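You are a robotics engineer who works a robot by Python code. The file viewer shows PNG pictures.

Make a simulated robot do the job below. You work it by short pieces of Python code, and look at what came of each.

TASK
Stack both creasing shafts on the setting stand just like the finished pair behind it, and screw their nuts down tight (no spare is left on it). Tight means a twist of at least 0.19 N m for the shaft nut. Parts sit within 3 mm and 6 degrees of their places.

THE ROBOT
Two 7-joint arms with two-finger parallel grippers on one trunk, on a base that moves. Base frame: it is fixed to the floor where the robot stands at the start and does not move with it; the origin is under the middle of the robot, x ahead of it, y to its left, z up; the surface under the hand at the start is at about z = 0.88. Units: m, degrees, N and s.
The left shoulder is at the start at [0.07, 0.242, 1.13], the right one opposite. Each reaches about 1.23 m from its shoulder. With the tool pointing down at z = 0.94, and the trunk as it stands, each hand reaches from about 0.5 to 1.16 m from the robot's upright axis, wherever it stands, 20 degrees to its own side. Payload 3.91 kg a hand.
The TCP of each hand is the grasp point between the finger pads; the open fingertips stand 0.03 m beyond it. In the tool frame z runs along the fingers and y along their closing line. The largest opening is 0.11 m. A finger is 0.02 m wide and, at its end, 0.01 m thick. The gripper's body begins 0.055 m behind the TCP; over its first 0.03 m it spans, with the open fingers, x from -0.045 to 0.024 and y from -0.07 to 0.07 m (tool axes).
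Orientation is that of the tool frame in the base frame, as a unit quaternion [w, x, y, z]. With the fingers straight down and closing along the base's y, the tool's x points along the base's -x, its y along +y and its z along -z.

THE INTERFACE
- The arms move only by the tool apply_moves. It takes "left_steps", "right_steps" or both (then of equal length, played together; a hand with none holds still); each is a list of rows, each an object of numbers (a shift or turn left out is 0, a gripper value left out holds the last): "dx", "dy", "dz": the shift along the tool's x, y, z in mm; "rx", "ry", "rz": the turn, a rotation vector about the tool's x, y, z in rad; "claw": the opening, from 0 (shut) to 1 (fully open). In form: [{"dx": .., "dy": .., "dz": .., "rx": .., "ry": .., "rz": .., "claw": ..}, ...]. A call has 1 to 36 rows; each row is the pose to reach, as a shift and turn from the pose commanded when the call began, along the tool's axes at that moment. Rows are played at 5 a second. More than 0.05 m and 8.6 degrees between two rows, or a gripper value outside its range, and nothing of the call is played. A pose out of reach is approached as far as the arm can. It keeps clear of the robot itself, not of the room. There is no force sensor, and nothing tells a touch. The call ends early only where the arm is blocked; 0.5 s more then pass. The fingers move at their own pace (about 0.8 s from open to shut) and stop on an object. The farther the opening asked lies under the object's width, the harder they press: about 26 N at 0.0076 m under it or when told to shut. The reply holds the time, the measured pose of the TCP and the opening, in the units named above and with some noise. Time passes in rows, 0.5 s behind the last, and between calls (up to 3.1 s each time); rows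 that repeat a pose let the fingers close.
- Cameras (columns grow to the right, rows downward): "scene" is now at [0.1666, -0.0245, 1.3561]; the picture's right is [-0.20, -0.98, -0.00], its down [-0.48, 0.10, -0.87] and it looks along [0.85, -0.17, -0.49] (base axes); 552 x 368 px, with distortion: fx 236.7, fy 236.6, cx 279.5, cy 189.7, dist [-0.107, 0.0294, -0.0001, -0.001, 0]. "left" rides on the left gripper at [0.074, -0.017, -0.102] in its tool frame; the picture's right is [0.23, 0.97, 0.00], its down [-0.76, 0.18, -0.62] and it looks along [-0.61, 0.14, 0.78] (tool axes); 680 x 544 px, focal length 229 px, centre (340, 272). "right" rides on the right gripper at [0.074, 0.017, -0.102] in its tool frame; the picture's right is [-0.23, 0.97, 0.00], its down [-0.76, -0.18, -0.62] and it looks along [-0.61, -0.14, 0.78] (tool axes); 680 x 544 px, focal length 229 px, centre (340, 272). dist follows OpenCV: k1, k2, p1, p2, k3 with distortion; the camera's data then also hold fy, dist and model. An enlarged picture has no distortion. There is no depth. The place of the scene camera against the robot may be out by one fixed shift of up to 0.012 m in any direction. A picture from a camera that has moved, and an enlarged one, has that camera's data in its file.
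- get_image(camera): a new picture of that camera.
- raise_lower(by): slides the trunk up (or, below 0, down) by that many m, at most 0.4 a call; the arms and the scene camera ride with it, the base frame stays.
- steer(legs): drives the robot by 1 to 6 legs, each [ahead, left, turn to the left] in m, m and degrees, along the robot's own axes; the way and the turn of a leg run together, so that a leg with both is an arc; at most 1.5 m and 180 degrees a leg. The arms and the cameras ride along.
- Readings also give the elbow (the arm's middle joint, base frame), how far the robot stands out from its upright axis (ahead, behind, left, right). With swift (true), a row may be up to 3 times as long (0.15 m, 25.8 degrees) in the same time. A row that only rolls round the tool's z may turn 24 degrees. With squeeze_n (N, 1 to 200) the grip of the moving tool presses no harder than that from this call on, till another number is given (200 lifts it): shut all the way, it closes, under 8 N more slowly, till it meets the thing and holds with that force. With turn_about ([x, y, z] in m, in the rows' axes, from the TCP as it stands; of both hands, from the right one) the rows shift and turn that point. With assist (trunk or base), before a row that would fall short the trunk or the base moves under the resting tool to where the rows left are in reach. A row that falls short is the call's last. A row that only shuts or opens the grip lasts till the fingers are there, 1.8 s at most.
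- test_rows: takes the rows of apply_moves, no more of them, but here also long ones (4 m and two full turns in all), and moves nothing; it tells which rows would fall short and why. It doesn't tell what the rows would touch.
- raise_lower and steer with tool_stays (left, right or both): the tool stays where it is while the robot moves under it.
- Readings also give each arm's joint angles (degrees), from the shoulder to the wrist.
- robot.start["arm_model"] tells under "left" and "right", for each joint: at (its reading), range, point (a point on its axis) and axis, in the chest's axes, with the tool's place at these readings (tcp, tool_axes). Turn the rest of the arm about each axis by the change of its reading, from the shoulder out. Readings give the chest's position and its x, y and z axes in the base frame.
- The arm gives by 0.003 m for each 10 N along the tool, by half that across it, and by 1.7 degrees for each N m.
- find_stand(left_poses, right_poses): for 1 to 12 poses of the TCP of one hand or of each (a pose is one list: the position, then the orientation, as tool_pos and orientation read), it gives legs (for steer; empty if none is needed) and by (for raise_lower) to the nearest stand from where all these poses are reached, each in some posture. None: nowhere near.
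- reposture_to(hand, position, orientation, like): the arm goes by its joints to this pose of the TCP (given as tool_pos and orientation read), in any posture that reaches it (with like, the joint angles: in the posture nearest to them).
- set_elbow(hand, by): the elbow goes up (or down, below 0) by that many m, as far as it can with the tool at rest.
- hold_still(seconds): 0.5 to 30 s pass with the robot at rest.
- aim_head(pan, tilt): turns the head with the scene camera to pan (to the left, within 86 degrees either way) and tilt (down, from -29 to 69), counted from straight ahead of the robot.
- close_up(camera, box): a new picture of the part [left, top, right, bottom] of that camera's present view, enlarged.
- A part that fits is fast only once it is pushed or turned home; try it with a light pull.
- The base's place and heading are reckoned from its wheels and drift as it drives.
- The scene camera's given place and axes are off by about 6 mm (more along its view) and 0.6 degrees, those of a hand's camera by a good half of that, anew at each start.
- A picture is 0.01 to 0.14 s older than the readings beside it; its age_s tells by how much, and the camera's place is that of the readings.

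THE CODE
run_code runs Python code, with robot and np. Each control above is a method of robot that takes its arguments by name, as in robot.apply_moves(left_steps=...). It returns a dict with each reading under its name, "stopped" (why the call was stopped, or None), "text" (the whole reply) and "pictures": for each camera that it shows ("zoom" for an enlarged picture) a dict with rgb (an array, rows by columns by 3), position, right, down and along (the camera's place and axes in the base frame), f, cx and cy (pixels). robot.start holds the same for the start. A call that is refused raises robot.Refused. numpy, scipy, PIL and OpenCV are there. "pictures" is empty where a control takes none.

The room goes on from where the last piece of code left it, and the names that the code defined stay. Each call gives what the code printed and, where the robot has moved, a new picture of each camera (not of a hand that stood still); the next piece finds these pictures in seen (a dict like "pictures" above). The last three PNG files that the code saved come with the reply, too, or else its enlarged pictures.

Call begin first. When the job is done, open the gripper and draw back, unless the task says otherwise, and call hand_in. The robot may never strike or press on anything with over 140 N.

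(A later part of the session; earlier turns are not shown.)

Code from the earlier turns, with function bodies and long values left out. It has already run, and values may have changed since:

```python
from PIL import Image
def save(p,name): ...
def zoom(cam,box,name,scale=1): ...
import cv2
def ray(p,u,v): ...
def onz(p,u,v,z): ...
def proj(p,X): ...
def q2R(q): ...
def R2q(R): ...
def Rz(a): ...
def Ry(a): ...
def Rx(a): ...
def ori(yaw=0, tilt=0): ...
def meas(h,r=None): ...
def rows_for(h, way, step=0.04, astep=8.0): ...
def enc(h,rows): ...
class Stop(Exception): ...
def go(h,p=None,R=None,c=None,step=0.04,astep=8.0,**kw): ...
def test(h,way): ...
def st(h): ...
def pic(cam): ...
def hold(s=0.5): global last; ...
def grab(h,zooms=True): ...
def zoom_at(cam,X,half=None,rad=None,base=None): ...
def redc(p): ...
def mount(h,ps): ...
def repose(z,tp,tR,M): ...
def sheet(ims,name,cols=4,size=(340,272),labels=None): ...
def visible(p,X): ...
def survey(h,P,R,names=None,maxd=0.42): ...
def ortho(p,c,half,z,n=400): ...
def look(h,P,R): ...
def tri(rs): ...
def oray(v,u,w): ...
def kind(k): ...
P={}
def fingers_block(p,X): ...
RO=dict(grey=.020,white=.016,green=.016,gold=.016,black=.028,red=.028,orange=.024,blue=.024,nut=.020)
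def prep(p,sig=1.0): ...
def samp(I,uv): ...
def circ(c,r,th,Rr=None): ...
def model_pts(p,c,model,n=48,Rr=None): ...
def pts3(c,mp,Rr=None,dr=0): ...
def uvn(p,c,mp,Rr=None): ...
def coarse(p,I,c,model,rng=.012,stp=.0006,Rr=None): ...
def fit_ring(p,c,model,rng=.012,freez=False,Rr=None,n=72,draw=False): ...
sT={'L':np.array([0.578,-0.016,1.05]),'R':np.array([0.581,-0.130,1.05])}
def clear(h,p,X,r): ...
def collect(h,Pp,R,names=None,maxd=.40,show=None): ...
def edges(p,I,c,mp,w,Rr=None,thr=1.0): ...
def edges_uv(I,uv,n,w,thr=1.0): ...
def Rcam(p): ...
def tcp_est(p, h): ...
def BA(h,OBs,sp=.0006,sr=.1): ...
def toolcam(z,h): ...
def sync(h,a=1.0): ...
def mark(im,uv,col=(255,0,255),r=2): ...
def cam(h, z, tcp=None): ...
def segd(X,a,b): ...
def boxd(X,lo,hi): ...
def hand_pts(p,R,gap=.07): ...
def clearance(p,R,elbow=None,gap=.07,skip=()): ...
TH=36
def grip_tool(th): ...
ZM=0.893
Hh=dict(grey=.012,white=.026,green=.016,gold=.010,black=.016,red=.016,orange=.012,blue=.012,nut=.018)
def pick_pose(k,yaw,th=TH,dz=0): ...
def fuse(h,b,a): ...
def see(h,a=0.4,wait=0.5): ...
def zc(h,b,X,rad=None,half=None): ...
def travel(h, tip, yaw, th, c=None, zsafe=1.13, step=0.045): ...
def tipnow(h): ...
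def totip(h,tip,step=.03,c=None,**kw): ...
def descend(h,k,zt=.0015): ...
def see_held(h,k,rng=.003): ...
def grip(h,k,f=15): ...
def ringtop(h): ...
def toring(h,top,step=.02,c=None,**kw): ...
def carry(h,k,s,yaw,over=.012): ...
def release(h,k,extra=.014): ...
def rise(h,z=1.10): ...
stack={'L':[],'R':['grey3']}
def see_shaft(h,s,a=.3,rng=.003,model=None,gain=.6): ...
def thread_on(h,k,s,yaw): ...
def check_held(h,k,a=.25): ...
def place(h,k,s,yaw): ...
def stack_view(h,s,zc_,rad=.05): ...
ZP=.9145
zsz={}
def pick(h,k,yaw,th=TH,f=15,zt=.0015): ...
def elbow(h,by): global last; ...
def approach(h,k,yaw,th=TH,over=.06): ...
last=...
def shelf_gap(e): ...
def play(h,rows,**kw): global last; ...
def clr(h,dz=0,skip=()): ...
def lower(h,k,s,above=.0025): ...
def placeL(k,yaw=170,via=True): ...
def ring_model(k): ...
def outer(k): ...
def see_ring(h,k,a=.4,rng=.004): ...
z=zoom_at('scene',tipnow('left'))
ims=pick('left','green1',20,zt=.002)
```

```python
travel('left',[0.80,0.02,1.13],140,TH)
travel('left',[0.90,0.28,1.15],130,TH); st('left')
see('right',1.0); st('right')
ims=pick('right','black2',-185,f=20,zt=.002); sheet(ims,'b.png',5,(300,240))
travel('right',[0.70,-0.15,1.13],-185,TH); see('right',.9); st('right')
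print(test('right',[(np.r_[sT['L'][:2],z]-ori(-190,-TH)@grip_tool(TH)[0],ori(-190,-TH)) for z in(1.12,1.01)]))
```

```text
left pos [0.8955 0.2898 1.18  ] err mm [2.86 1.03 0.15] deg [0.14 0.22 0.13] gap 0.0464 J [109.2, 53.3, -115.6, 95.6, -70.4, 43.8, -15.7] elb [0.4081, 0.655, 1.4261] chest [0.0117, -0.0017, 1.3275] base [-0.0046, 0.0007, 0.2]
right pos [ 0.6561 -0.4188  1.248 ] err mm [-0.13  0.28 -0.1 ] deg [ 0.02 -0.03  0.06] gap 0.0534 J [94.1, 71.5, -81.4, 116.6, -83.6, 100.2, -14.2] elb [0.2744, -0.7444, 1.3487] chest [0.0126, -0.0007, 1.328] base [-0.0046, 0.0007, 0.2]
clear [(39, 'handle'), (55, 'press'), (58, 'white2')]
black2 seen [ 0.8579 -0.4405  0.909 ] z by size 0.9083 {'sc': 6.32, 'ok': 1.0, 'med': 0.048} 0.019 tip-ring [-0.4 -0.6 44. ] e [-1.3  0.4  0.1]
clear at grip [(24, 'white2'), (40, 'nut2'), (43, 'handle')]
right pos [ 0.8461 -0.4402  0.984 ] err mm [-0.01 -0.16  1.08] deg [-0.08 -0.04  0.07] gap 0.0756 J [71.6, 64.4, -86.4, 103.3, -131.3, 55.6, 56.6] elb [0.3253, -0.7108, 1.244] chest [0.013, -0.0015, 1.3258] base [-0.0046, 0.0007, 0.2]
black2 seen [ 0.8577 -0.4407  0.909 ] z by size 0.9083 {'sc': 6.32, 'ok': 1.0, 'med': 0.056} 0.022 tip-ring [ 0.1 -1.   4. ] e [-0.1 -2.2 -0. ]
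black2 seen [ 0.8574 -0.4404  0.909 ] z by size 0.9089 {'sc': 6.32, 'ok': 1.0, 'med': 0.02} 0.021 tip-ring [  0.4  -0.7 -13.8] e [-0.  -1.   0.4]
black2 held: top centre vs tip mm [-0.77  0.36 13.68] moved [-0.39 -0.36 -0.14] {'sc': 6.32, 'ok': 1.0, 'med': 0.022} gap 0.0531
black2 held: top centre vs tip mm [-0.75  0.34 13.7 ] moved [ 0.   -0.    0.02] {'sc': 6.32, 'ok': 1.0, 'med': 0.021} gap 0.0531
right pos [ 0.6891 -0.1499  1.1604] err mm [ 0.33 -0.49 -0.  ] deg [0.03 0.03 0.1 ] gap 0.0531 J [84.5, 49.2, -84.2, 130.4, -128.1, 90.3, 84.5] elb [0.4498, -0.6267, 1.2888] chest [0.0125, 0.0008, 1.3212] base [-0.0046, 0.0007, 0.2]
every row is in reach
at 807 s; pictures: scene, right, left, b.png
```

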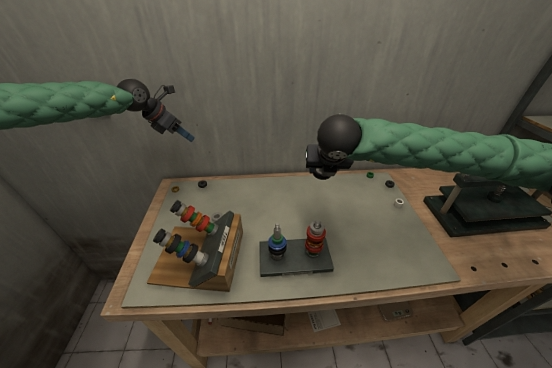

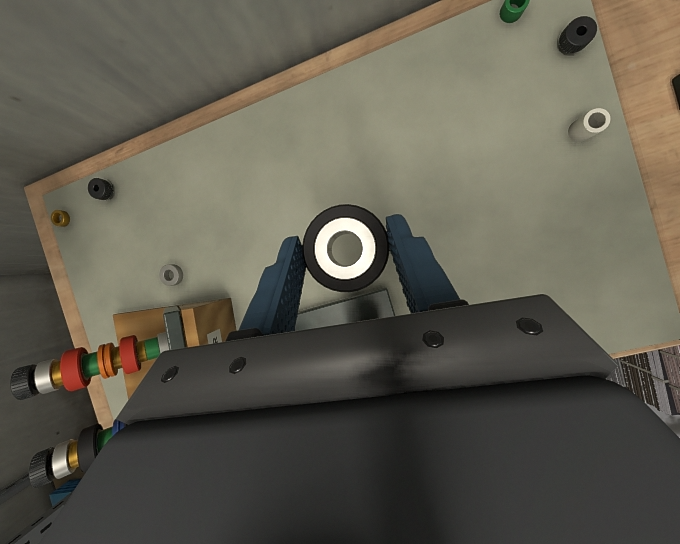

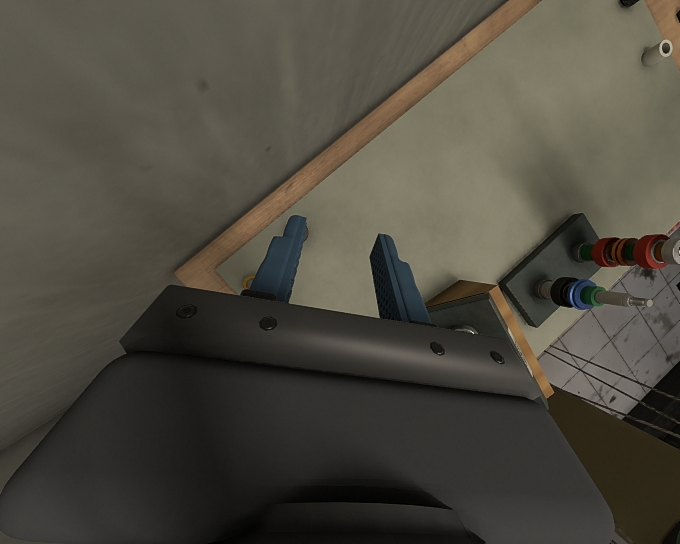

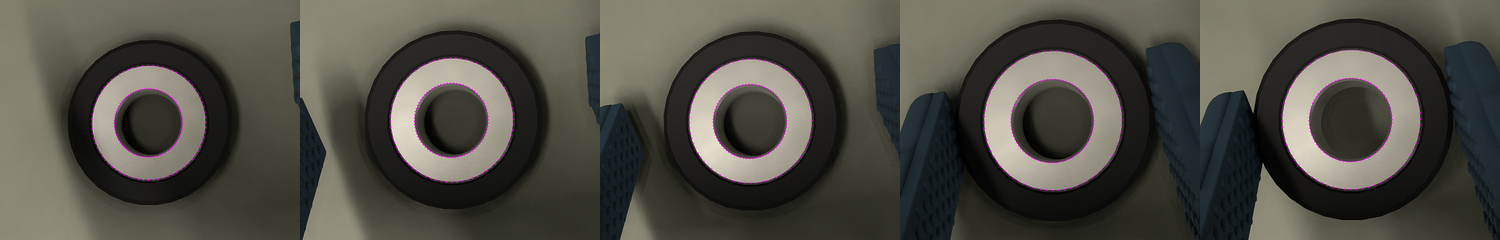

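```python
elbow('right',.15)
place('right','black2','L',-190)
```

```text
right pos [ 0.689  -0.1499  1.1605] err mm [ 0.3  -0.51 -0.05] deg [0.09 0.02 0.1 ] gap 0.0531 J [85.2, 49.2, -85.0, 130.4, -127.9, 89.9, 84.8] elb [0.4514, -0.6279, 1.2938] chest [0.0124, 0.0007, 1.3214] base [-0.0046, 0.0007, 0.2]
black2 held: top centre vs tip mm [-0.71  0.4  13.64] moved [-0.01  0.01 -0.06] {'sc': 6.32, 'ok': 1.0, 'med': 0.019} gap 0.0531
right pos [ 0.5648 -0.0154  1.1072] err mm [ 0.99 -2.25  2.4 ] deg [ 0.18  0.22 -0.29] gap 0.0531 J [88.4, 30.4, -96.7, 137.2, -129.2, 102.1, 115.3] elb [0.5521, -0.4839, 1.3063] chest [0.0131, 0.0034, 1.3221] base [-0.0046, 0.0007, 0.2]
shaft L d [-0.52  1.22] zsize 1.0618 {'sc': 6.32, 'ok': 1.0, 'med': 0.025} ringtop-tip [ 1.46 -2.42 27.3 ] 
shaft L d [-0.49  0.78] zsize 1.0609 {'sc': 6.32, 'ok': 1.0, 'med': 0.039} ringtop-tip [ 0.94 -0.37 17.6 ] 
shaft L d [-0.09  0.18] zsize 1.0615 {'sc': 6.32, 'ok': 1.0, 'med': 0.03} ringtop-tip [ 0.24 -0.28  9.26] 
shaft L d [-0.14  0.55] zsize 1.0611 {'sc': 6.32, 'ok': 1.0, 'med': 0.039} ringtop-tip [ 0.24 -0.78  2.37] 
  bottom z 1.0334 e [-0.1  0.7  1.7] shift [ 0.01  0.01 -0.01] {'sc': 6.32, 'ok': 1.0, 'med': 0.024} 0.0531
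e [-0.2  0.8 -0.5] gap 0.0531 [(28, 'R'), (47, 'model'), (102, 'model2')] [0.5546, -0.4781, 1.2604]
at 824 s; pictures: scene, right, a.png
```

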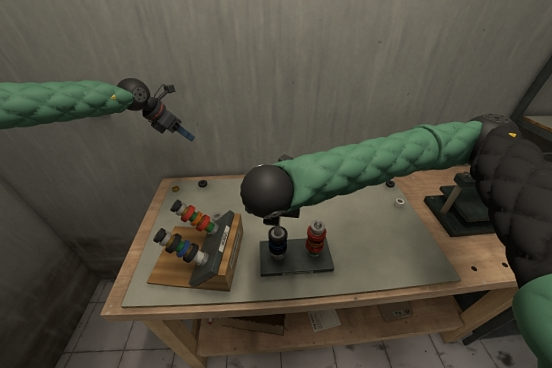

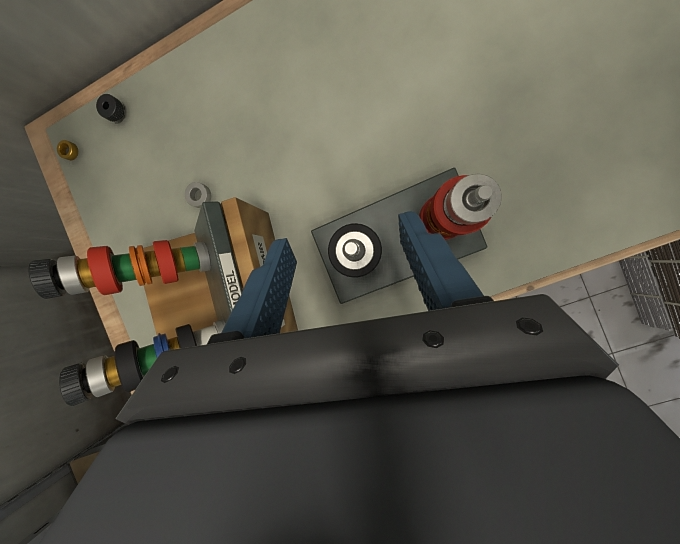

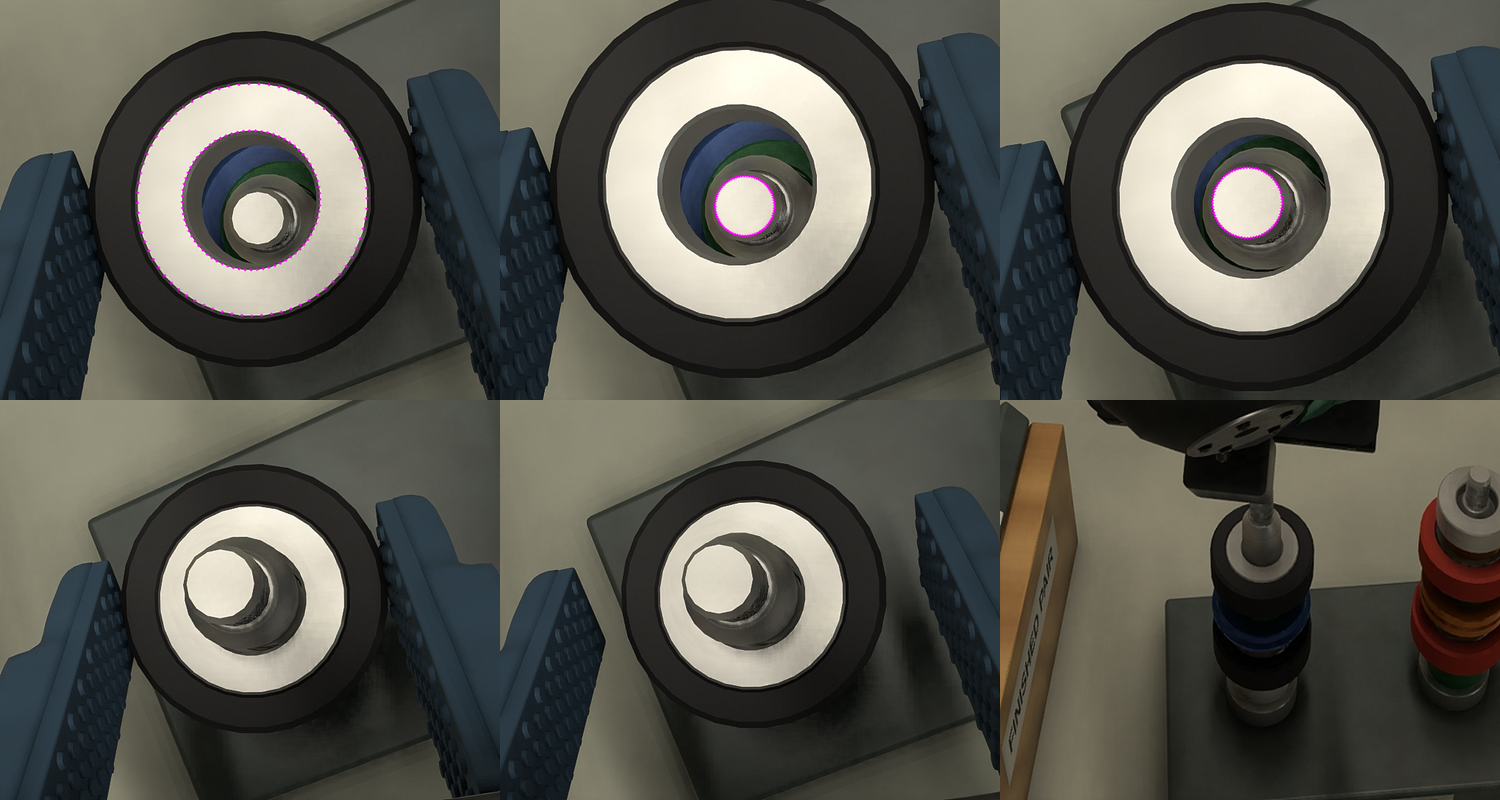

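```python
def extra(r):
    keys=('time','left_','right_','trunk','robot x','stands','chest','head')
    return [l for l in r['text'].split('\n') if not l.startswith(keys)]
def elbow(h,by):
    global last
    last=robot.set_elbow(hand=h,by=by); print(last['stopped'],extra(last)); see(h,.9); st(h)
b=see('right',.5); X=onz(b,66,150,.903); print(X)
z=zc('right',b,X,rad=.05); c,info=fit_ring(z,X,ring_model('gold5'),rng=.012,draw=True); im=info.pop('im'); print(c,info); P['gold5'][:2]=c[:2]
travel('right',[0.70,-0.20,1.14],-160,TH)
travel('right',[0.72,-0.38,1.18],-150,0); st('right')
see('left',.9)
travel('left',[0.92,0.33,1.13],100,TH); elbow('left',.08)
im2=approach('left','gold5',100)
sheet([im,im2],'a.png',2,(500,400))
```

```text
[0.9321 0.4071 0.903 ]
[0.9345 0.41   0.903 ] {'sc': 4.34, 'ok': 0.9, 'med': 0.152}
right pos [ 0.7188 -0.3814  1.2078] err mm [-1.2 -1.4 -2.2] deg [0.19 0.17 0.27] gap 0.0679 J [103.4, 64.2, -96.8, 110.2, -82.8, 92.5, 15.5] elb [0.335, -0.7143, 1.3756] chest [0.0123, -0.0028, 1.3167] base [-0.0046, 0.0007, 0.2]
None []
left pos [0.9158 0.3375 1.1584] err mm [-0.62 -1.2   0.16] deg [-0.04  0.   -0.02] gap 0.0464 J [112.1, 48.2, -125.9, 81.0, -37.1, 56.2, -70.0] elb [0.4326, 0.6269, 1.4457] chest [0.0125, -0.0013, 1.3223] base [-0.0046, 0.0007, 0.2]
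clear [(55, 'wall'), (105, 'nut1'), (152, 'model2')]
gold5 seen [0.9328 0.4064 0.903 ] z by size 0.9016 {'sc': 6.32, 'ok': 1.0, 'med': 0.082} 0.025 tip-ring [ 2.6  7.  49.3] e [ 1.1  4.2 -0.9]
clear at grip [(54, 'wall'), (95, 'nut1'), (137, 'model2')]
left pos [0.9335 0.4241 0.982 ] err mm [ 0.1  -0.54 -0.15] deg [ 0.   -0.06  0.09] gap 0.0541 J [95.0, 49.0, -120.4, 68.9, -36.8, 55.3, -83.7] elb [0.4487, 0.6283, 1.3341] chest [0.0125, 0.0, 1.3205] base [-0.0046, 0.0007, 0.2]
at 839 s; pictures: scene, right, left, a.png
```

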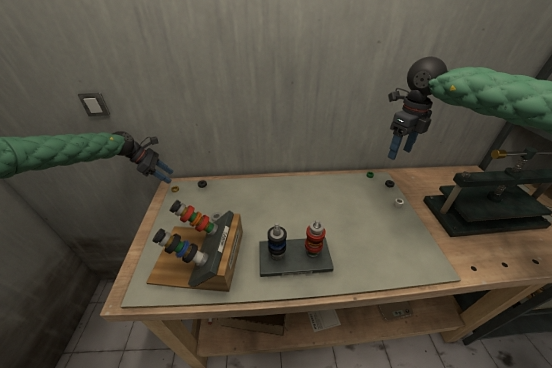

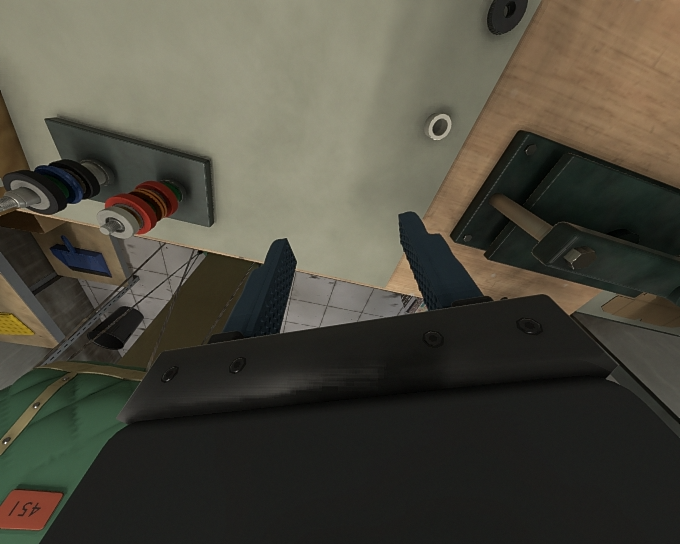

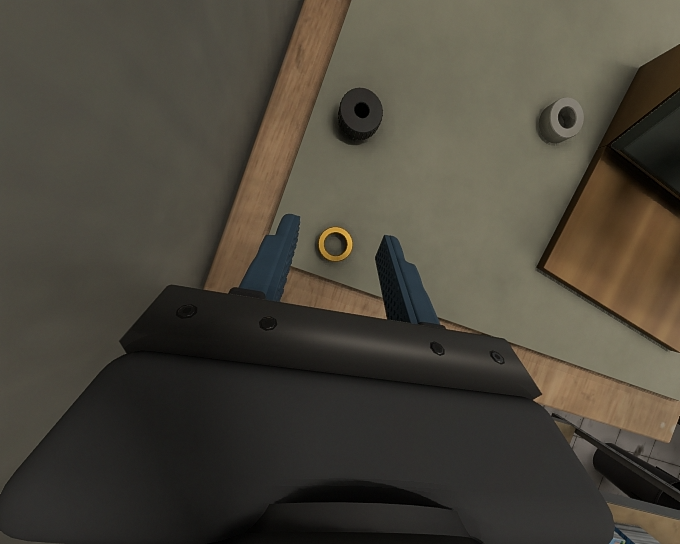

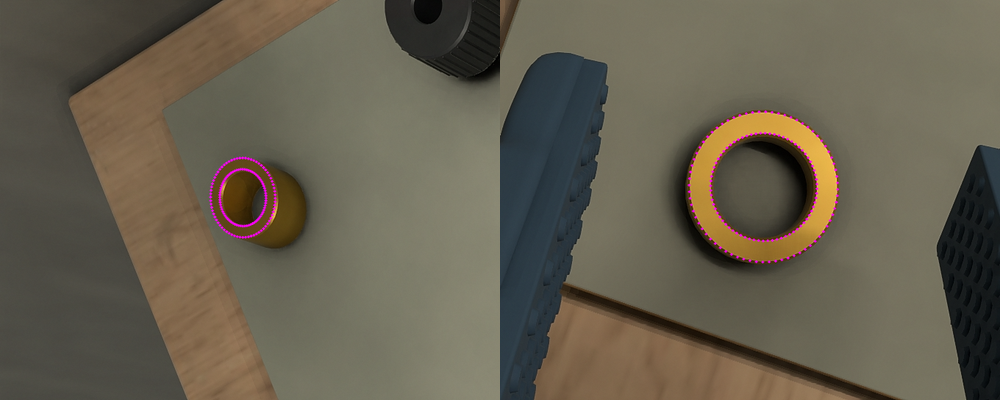

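```python
def pick_here(h,k,f=15,zt=.0015):
    ims=descend(h,k,zt)
    for i in range(2):
        d=np.r_[(P[k]-tipnow(h))[:2],ZM+zt+np.clip(zsz[k],-.002,.002)-tipnow(h)[2]]
        if np.linalg.norm(d[:2])>.0018 or d[2]<-.0012:
            totip(h,tipnow(h)+.8*d); ims[-1]=see_ring(h,k,.3)
    ims+=grip(h,k,f)
    if abs(last[h+'_finger_gap']-(2*RO[kind(k)]-.002))>.0055: sheet(ims,'a.png',3,(453,362)); raise Stop('gap')
    return ims
ims=pick_here('left','gold5',zt=.001); sheet(ims,'b.png',4,(300,240))
travel('left',[0.88,0.10,1.13],115,TH)
placeL('gold5')
```

```text
gold5 seen [0.9335 0.4077 0.903 ] z by size 0.9012 {'sc': 6.32, 'ok': 1.0, 'med': 0.129} 0.026 tip-ring [-0.5 -1.8 10.1] e [ 0.4 -1.   0.2]
gold5 seen [0.9349 0.4077 0.903 ] z by size 0.9010 {'sc': 6.32, 'ok': 1.0, 'med': 0.166} 0.033 tip-ring [-2.3 -0.3 -9.1] e [-2.1 -0.7 -0.4]
gold5 seen [0.934  0.4077 0.903 ] z by size 0.9004 {'sc': 6.32, 'ok': 1.0, 'med': 0.221} 0.023 tip-ring [-0.  -0.6 -9.7] e [-1.6 -1.6  1.3]
gold5 seen [0.9341 0.4073 0.903 ] z by size 0.9008 {'sc': 6.32, 'ok': 1.0, 'med': 0.189} 0.029 tip-ring [ -0.5   0.2 -10.5] e [-1.  -0.4  0.4]
gold5 held: top centre vs tip mm [-0.2  -0.35  8.84] moved [-0.65 -0.19 -1.69] {'sc': 6.32, 'ok': 1.0, 'med': 0.03} gap 0.0308
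gold5 held: top centre vs tip mm [-0.21 -0.34  8.83] moved [-0.01  0.01 -0.01] {'sc': 6.26, 'ok': 1.0, 'med': 0.034} gap 0.0308
gold5 held: top centre vs tip mm [ 0.16 -0.29  8.48] moved [-0.09  0.02 -0.35] {'sc': 6.32, 'ok': 1.0, 'med': 0.025} gap 0.0308
left pos [ 0.5621 -0.0141  1.1049] err mm [ 0.07 -1.66  1.41] deg [-0.01 -0.04  0.  ] gap 0.0308 J [117.1, 22.1, -123.8, 138.3, -128.2, 68.2, 117.1] elb [0.5347, 0.4163, 1.5363] chest [0.0122, -0.0036, 1.3202] base [-0.0046, 0.0007, 0.2]
shaft L d [1.32 1.25] zsize 1.0604 {'sc': 6.32, 'ok': 1.0, 'med': 0.054} ringtop-tip [-2.64 -1.97 21.26] 
shaft L d [-0.28  0.58] zsize 1.0617 {'sc': 6.32, 'ok': 1.0, 'med': 0.024} ringtop-tip [ 0.83 -0.63 10.69] 
shaft L d [0.52 0.41] zsize 1.0611 {'sc': 6.32, 'ok': 1.0, 'med': 0.029} ringtop-tip [-0.26 -0.23  2.87] 
shaft L d [0.44 0.49] zsize 1.0608 {'sc': 6.32, 'ok': 1.0, 'med': 0.045} ringtop-tip [ 0.21 -0.56 -3.86] 
  bottom z 1.0331 e [0.9 1.3 0.4] shift [ 0.01 -0.03 -0.16] {'sc': 6.32, 'ok': 1.0, 'med': 0.019} 0.0308
e [ 0.5  1.1 -0.2] gap 0.0308 [(37, 'R'), (60, 'model'), (120, 'model2')] [0.5536, 0.4097, 1.499]
at 869 s; pictures: scene, left, b.png, a.png
```

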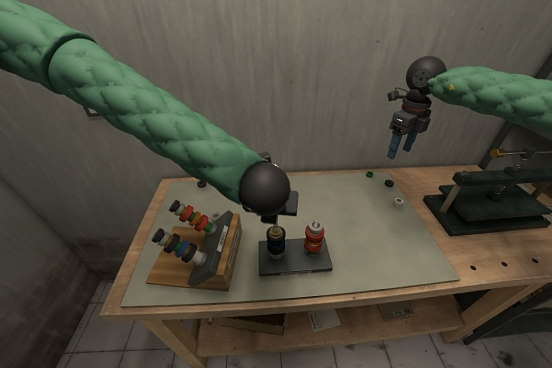

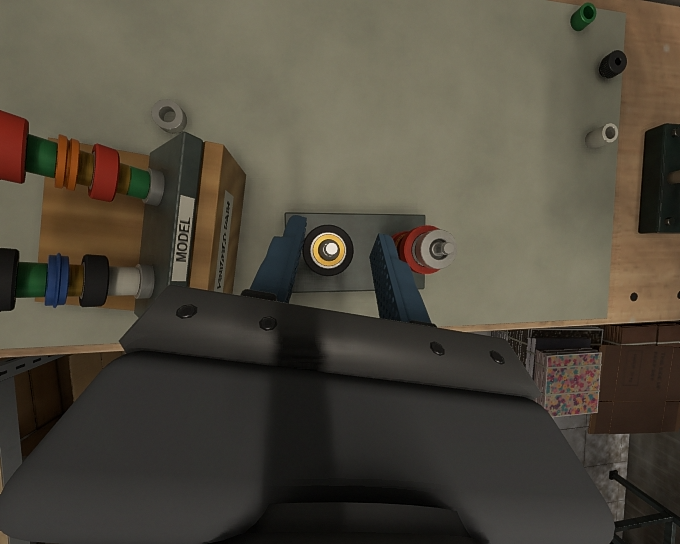

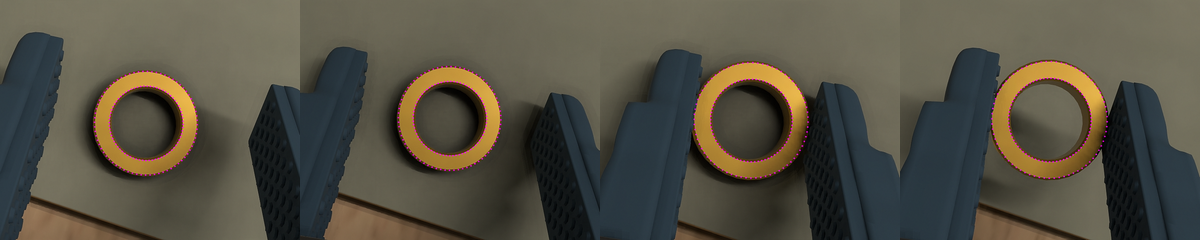

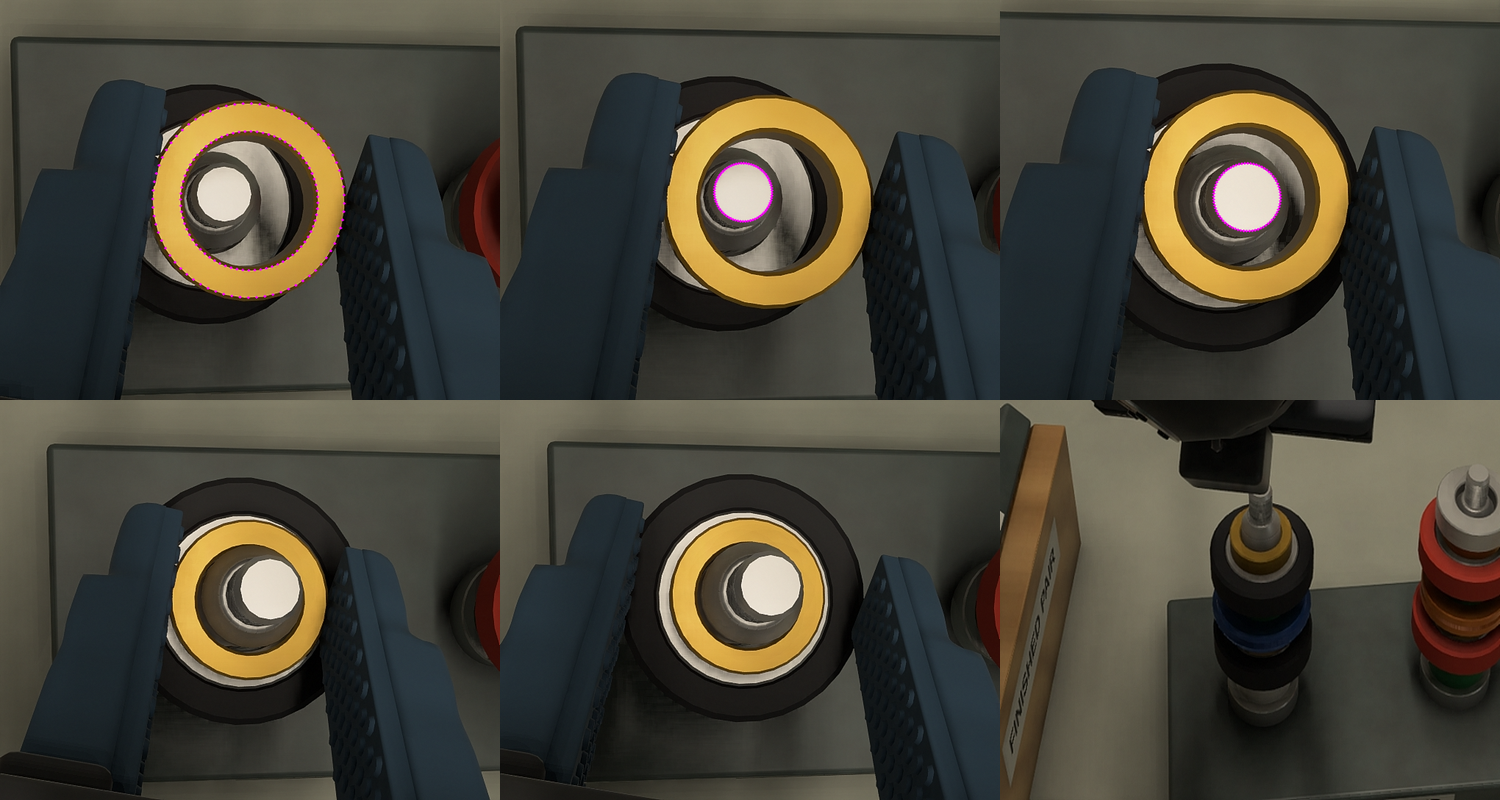

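```python
travel('left',[0.78,0.0,1.13],110,TH)
travel('left',[0.78,0.10,1.13],0,TH); st('left')
if last['left_elbow'][2]<1.45: elbow('left',1.48-last['left_elbow'][2])
im=approach('left','grey2',0); sheet([im],'a.png',1,(500,400))
```

```text
left pos [0.793  0.1005 1.1608] err mm [1.55 0.5  0.95] deg [0.04 0.36 0.11] gap 0.046 J [96.8, 29.1, -99.9, 82.1, -54.4, 106.1, -125.1] elb [0.5571, 0.4743, 1.3676] chest [0.0139, -0.0035, 1.3152] base [-0.0046, 0.0007, 0.2]
None []
left pos [0.7933 0.1006 1.1604] err mm [ 0.75 -0.45 -0.12] deg [0.01 0.09 0.04] gap 0.046 J [111.6, 23.7, -124.2, 82.2, -39.6, 94.7, -135.7] elb [0.55, 0.4318, 1.4838] chest [0.0137, -0.0037, 1.3147] base [-0.0046, 0.0007, 0.2]
clear [(26, 'model'), (26, 'model2'), (70, 'mf')]
grey2 seen [0.7605 0.2019 0.905 ] z by size 0.9031 {'sc': 6.32, 'ok': 1.0, 'med': 0.135} 0.019 tip-ring [ 3.7  1.5 48.8] e [4.3 2.1 1. ]
clear at grip [(22, 'model2'), (32, 'model'), (56, 'mf')]
left pos [0.7761 0.2042 0.9838] err mm [0.46 0.79 0.11] deg [ 0.02 -0.    0.01] gap 0.062 J [98.5, 32.5, -122.5, 83.7, -53.7, 89.4, -139.7] elb [0.5413, 0.5068, 1.3635] chest [0.0138, -0.0024, 1.3129] base [-0.0046, 0.0007, 0.2]
at 880 s; pictures: scene, left, a.png
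```

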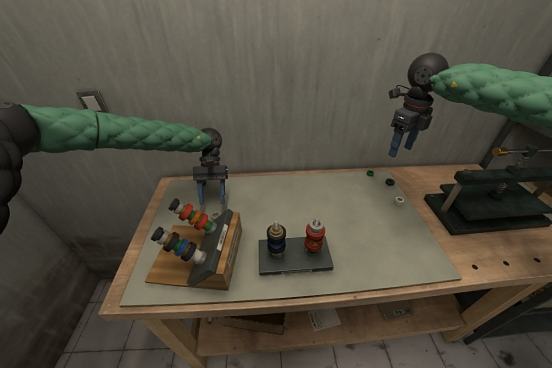

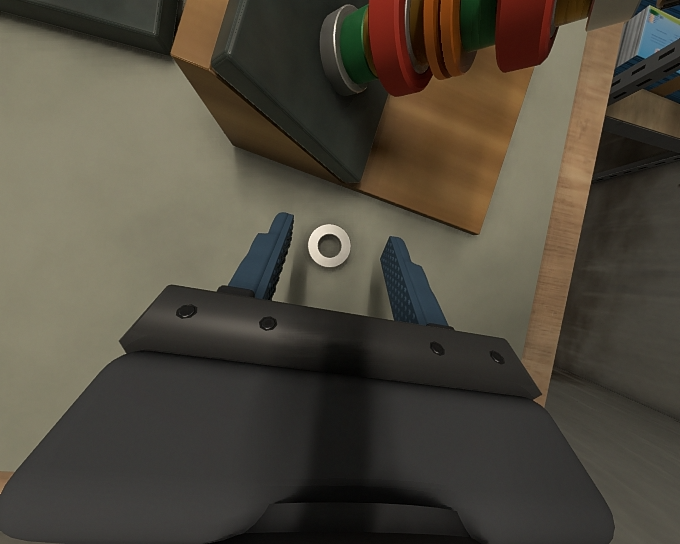

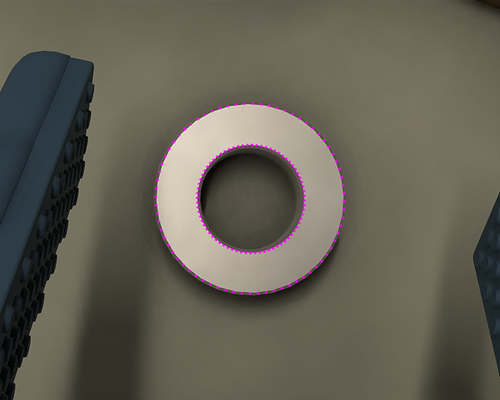

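```python
ims=pick_here('left','grey2',zt=.0015); sheet(ims,'b.png',4,(300,240))
travel('left',[0.78,0.03,1.13],0,TH)
travel('left',[0.76,0.0,1.13],110,TH)
placeL('grey2',via=False)
```

```text
grey2 seen [0.761  0.2044 0.905 ] z by size 0.9060 {'sc': 6.32, 'ok': 1.0, 'med': 0.073} 0.028 tip-ring [-0.6 -5.2  5.9] e [-0.2 -5.1 -4.2]
grey2 seen [0.7599 0.2029 0.905 ] z by size 0.9049 {'sc': 6.32, 'ok': 1.0, 'med': 0.028} 0.027 tip-ring [  1.    1.2 -11.7] e [-0.1 -0.7 -2.9]
grey2 held: top centre vs tip mm [-0.43  0.21 11.68] moved [0.6  1.45 0.02] {'sc': 6.25, 'ok': 1.0, 'med': 0.034} gap 0.0366
grey2 held: top centre vs tip mm [-0.49  0.21 11.41] moved [-0.05  0.02 -0.27] {'sc': 6.18, 'ok': 1.0, 'med': 0.031} gap 0.0366
grey2 held: top centre vs tip mm [ 0.24 -0.27 11.02] moved [-0.19  0.03 -0.39] {'sc': 6.22, 'ok': 1.0, 'med': 0.025} gap 0.0366
left pos [ 0.5613 -0.0151  1.1046] err mm [-0.73 -2.44  1.68] deg [-0.07 -0.08 -0.12] gap 0.0366 J [120.7, 20.7, -125.6, 138.4, -126.9, 65.6, 118.6] elb [0.5219, 0.4086, 1.5553] chest [0.0114, -0.0026, 1.3095] base [-0.0046, 0.0007, 0.2]
shaft L d [1.09 1.57] zsize 1.0602 {'sc': 6.32, 'ok': 1.0, 'med': 0.052} ringtop-tip [-2.23 -2.73 23.04] 
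shaft L d [ 1.25 -1.92] zsize 1.0608 {'sc': 6.32, 'ok': 1.0, 'med': 0.044} ringtop-tip [-1.49  3.02 13.3 ] 
Traceback (most recent call last):
  File "code74", line 5, in <module>
    placeL('grey2',via=False)
    ~~~~~~^^^^^^^^^^^^^^^^^^^
  File "code59", line 7, in placeL
    place(h,k,'L',yaw)
    ~~~~~^^^^^^^^^^^^^
  File "code39", line 40, in place
    ims=thread_on(h,k,s,yaw); ims+=lower(h,k,s); sheet(ims,'a.png',3,(500,400))
  File "code39", line 16, in thread_on
    if not g or np.linalg.norm(off[:2])>3: sheet(ims+[im],'a.png',2,(680,544)); raise Stop('shaft fit')
                                                                                ^^^^^^^^^^^^^^^^^^^^^^^
Stop: shaft fit
at 901 s; pictures: scene, left, b.png, a.png
```

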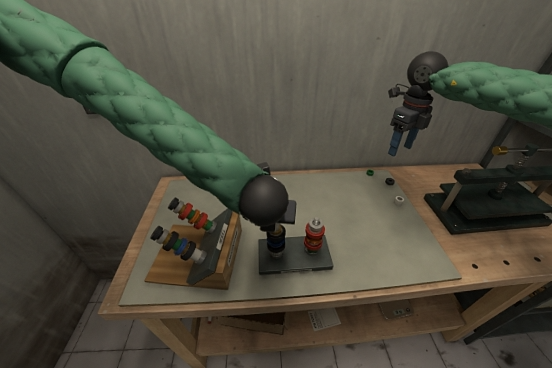

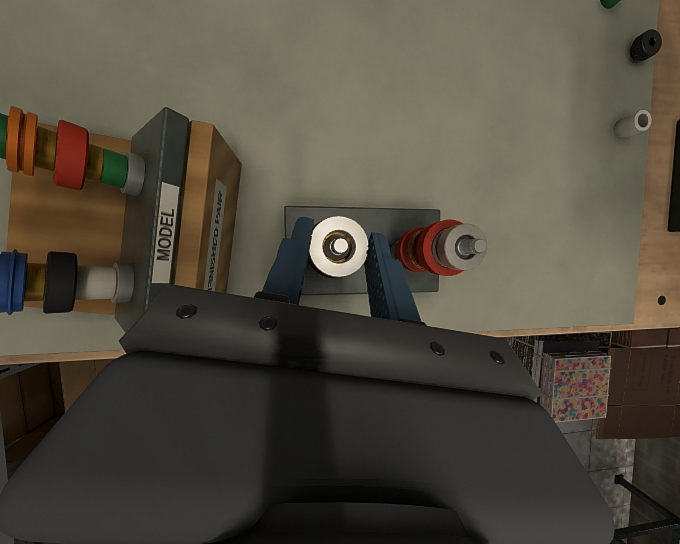

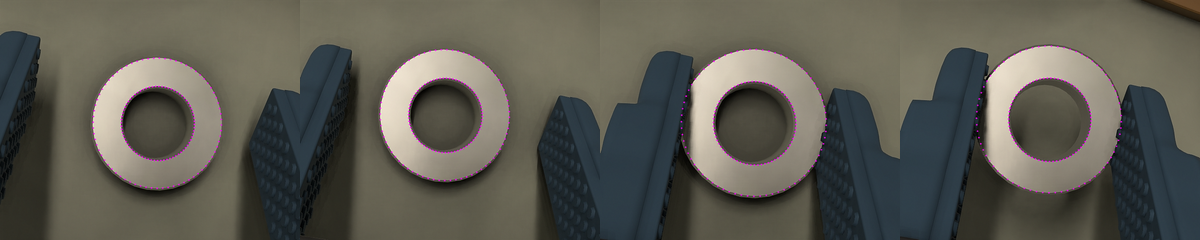

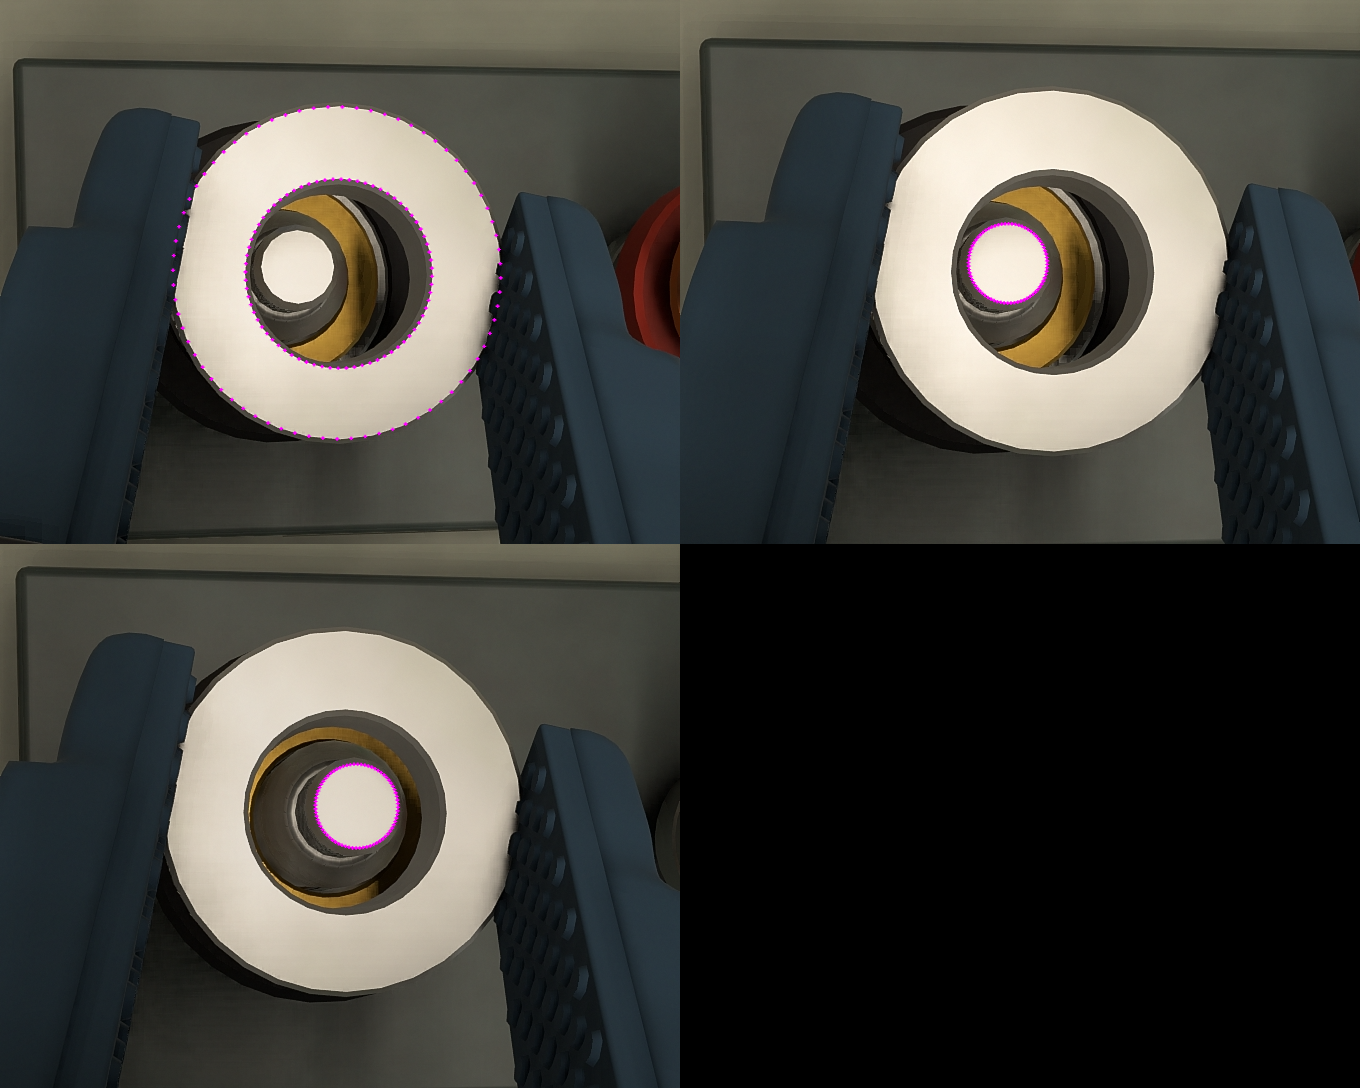

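```python
h,k,s='left','grey2','L'; H=Hh['grey']
for dz in(.003,.001,-.007,-.014):
    toring(h,sT[s]+[0,0,H+dz],step=.008); im,off,g=see_shaft(h,s)
    if not g or np.linalg.norm(off[:2])>3: raise Stop('shaft fit')
n=0
while np.linalg.norm(off[:2])>1.2 and n<4:
    toring(h,sT[s]+[0,0,H-.014+.002*((n+1)%2)]); im,off,g=see_shaft(h,s); n+=1
ims=[im]+lower(h,k,s); sheet(ims,'a.png',4,(400,320))
```

```text
shaft L d [ 0.73 -0.32] zsize 1.0610 {'sc': 6.32, 'ok': 1.0, 'med': 0.039} ringtop-tip [-0.83  0.72 15.26] 
shaft L d [ 1.18 -0.79] zsize 1.0606 {'sc': 6.32, 'ok': 1.0, 'med': 0.048} ringtop-tip [-1.37  1.64 13.36] 
shaft L d [ 0.52 -0.25] zsize 1.0606 {'sc': 6.32, 'ok': 1.0, 'med': 0.051} ringtop-tip [-0.35  0.65  5.24] 
shaft L d [0.25 0.77] zsize 1.0608 {'sc': 6.32, 'ok': 1.0, 'med': 0.048} ringtop-tip [ 0.08 -0.98 -2.14] 
  bottom z 1.0351 e [0.5 1.3 0.2] shift [ 0.01 -0.03 -0.03] {'sc': 6.19, 'ok': 1.0, 'med': 0.026} 0.0366
e [0.4 1.  0.2] gap 0.0366 [(43, 'R'), (69, 'model'), (125, 'model2')] [0.5437, 0.4012, 1.5229]
at 911 s; pictures: scene, left, a.png
```

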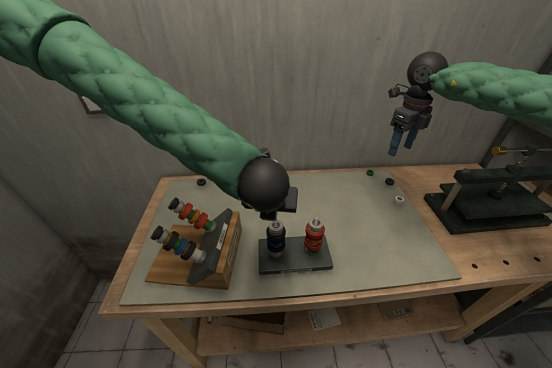

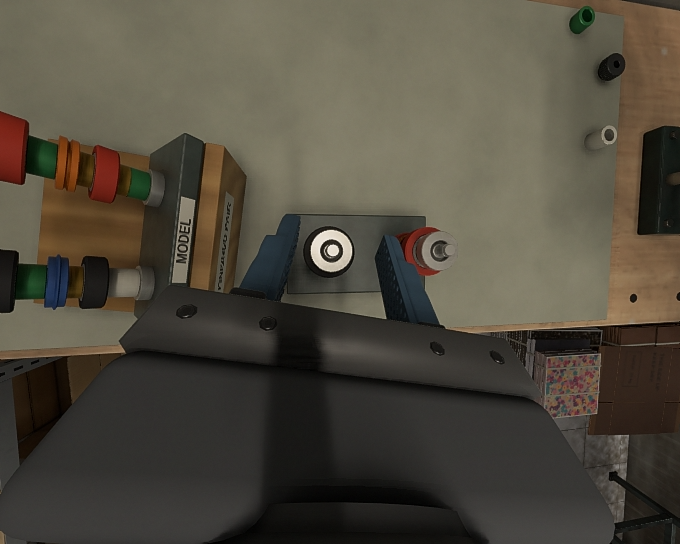

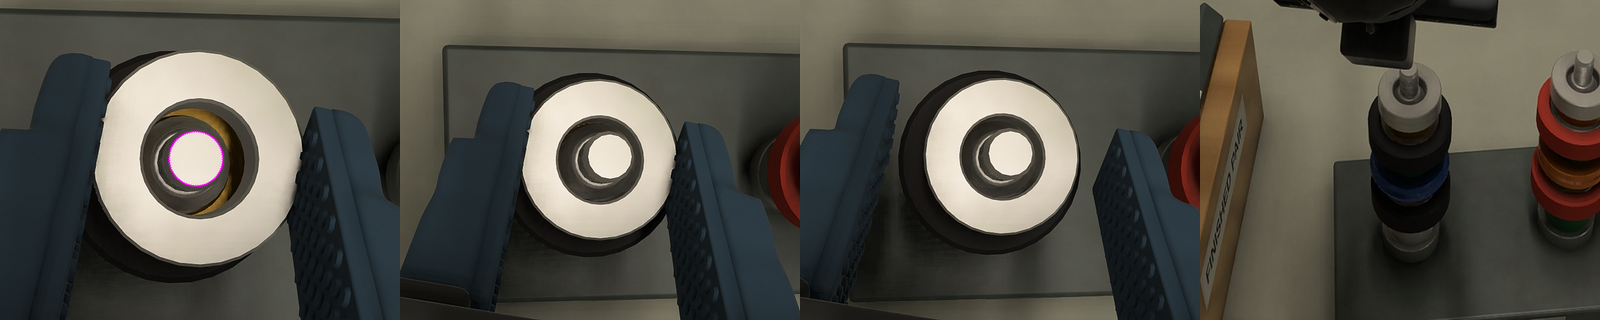

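```python
h='left'
travel(h,[0.76,-0.02,1.13],110,TH,c=0.3)
travel(h,[0.76,-0.05,1.13],25,TH); see(h,.9)
if last['left_elbow'][2]<1.47: elbow(h,1.5-last['left_elbow'][2])
p_,R_=pick_pose('nut1',20,68); tp_=np.array([0.745,-0.045,0.99])-R_@grip_tool(68)[0]
print(test(h,[(tp_+[0,0,.14],R_),(tp_,R_)])); print(clearance(tp_,R_,np.array(last['left_elbow'])-[0,0,.17],gap=.033))
travel(h,[0.745,-0.045,1.13],20,68); see(h,.9); st(h); print(clr(h,-.13))
```

```text
None []
left pos [ 0.772  -0.0463  1.1597] err mm [ 0.45 -0.88 -0.05] deg [ 0.05  0.01 -0.04] gap 0.0331 J [114.0, 16.0, -126.0, 83.7, -25.4, 76.7, -112.9] elb [0.5618, 0.3609, 1.5074] chest [0.012, -0.0044, 1.3121] base [-0.0046, 0.0007, 0.2]
every row is in reach
[(70, 'wall'), (76, 'model'), (96, 'model2')]
left pos [ 0.7709 -0.0345  1.1509] err mm [0.66 0.02 0.85] deg [0.02 0.03 0.05] gap 0.0331 J [101.6, 16.5, -119.8, 72.6, -8.8, 99.1, -117.8] elb [0.591, 0.365, 1.3995] chest [0.0139, -0.004, 1.3105] base [-0.0046, 0.0007, 0.2]
[(69, 'mf'), (69, 'wall'), (80, 'model')]
at 921 s; pictures: scene, left
```

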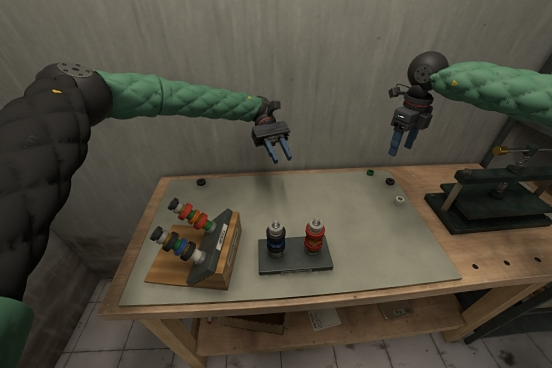

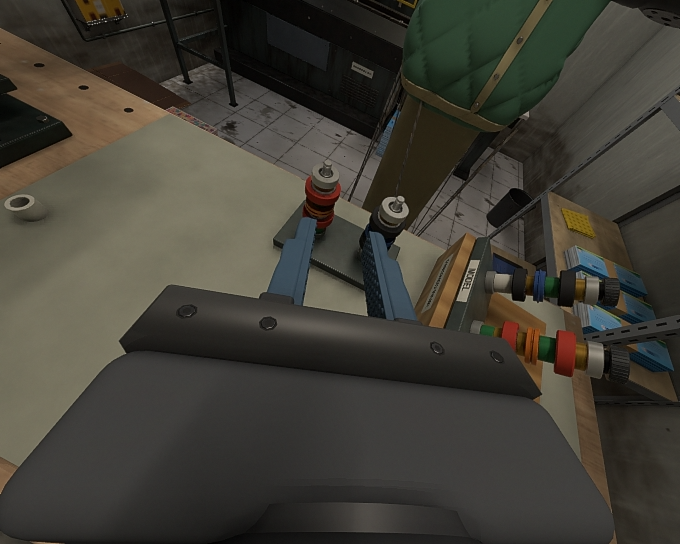

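```python
totip(h,[0.745,-0.045,1.04]); print(clr(h,-.08)); totip(h,[0.745,-0.045,0.96]); b=see(h,.8); st(h); print(clr(h))
def rectv(z,c,half_w=.04,z0=.905,z1=1.075,ppm=5):
    d=np.r_[c[:2],0]-np.r_[z['position'][:2],0]; d/=np.linalg.norm(d); e=np.array([d[1],-d[0],0])
    us=np.arange(-half_w,half_w,1/ppm/1000); zs=np.arange(z1,z0,-1/ppm/1000)
    X=np.r_[c[:2],0]+us[None,:,None]*e+zs[:,None,None]*np.array([0,0,1.])
    uv=proj(z,X.reshape(-1,3)).astype(np.float32).reshape(len(zs),len(us),2)
    return cv2.remap(z['rgb'],uv[...,0],uv[...,1],cv2.INTER_CUBIC)
def side(h,s,b):
    parts=[]
    for z0,z1 in((1.0,1.075),(.905,1.0)):
        z=zc(h,b,np.r_[sT[s][:2],(z0+z1)/2],half=75); parts.append(rectv(z,sT[s],z0=z0,z1=z1))
    im=np.concatenate(parts,0); im=(255*(im/255.)**.7).astype(np.uint8); zz=ZP
    for k in [None]+stack[s]:
        if k: zz+=Hh[kind(k)]
        y=int((1.075-zz)*5000); cv2.line(im,(0,y),(45,y),(255,0,255),1)
    return im
Image.fromarray(np.concatenate([side(h,'R',b),side(h,'L',b)],1)).save('a.png')
```

```text
[(64, 'mf'), (70, 'wall'), (71, 'model')]
left pos [ 0.7691 -0.0386  0.9792] err mm [ 0.15 -0.71 -0.06] deg [ 0.03 -0.03 -0.04] gap 0.0331 J [91.3, 12.4, -124.1, 65.5, -13.7, 96.1, -126.3] elb [0.603, 0.3306, 1.3007] chest [0.0133, -0.004, 1.3078] base [-0.0046, 0.0007, 0.2]
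[(71, 'wall'), (73, 'model'), (80, 'model2')]
at 924 s; pictures: scene, left, a.png
```

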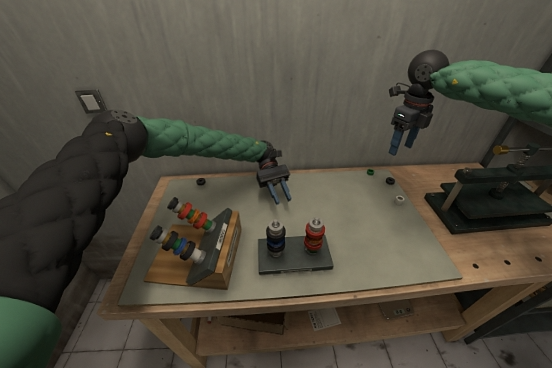

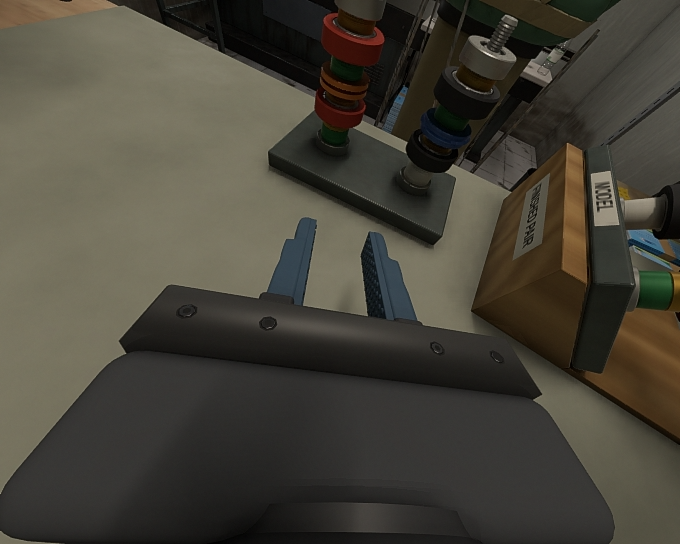

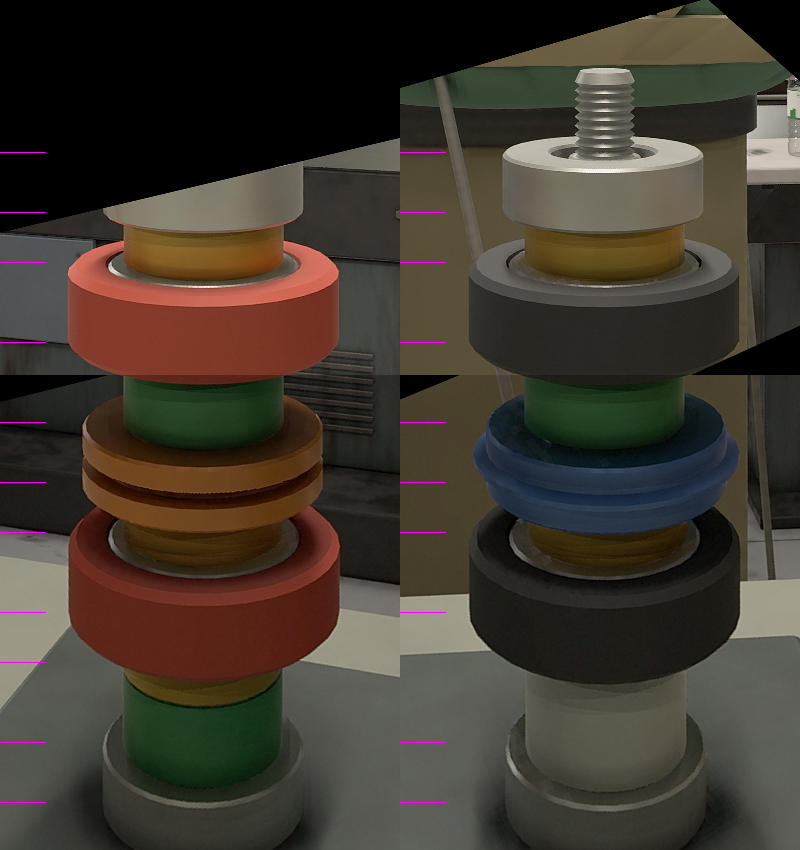

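```python
totip('left',[0.755,-0.045,1.02]); see('left',.8)
h='right'; see(h,.9)
travel(h,[0.84,-0.45,1.14],-90,0,c=.6); elbow(h,.10)
print([(yw,clearance(*pick_pose('nut2',yw,0),elbow=np.array(last['right_elbow'])-[-.03,0,.15],gap=.066,skip=('nut2',))[:2]) for yw in range(-240,46,30)])
```

```text
None []
right pos [ 0.8429 -0.4495  1.1713] err mm [1.32 0.12 0.2 ] deg [ 0.06  0.05 -0.03] gap 0.066 J [118.5, 54.0, -124.3, 90.4, -73.9, 79.0, -59.7] elb [0.3838, -0.6635, 1.4504] chest [0.015, -0.0029, 1.3061] base [-0.0046, 0.0007, 0.2]
[(-240, [(-16, 'handle'), (27, 'green2')]), (-210, [(-16, 'handle'), (29, 'green2')]), (-180, [(-16, 'handle'), (29, 'wall')]), (-150, [(-16, 'handle'), (40, 'wall')]), (-120, [(-16, 'handle'), (49, 'press')]), (-90, [(-16, 'handle'), (42, 'green2')]), (-60, [(-16, 'handle'), (27, 'green2')]), (-30, [(-16, 'handle'), (29, 'green2')]), (0, [(-16, 'handle'), (46, 'green2')]), (30, [(-16, 'handle'), (44, 'press')])]
at 930 s; pictures: scene, right, left
```

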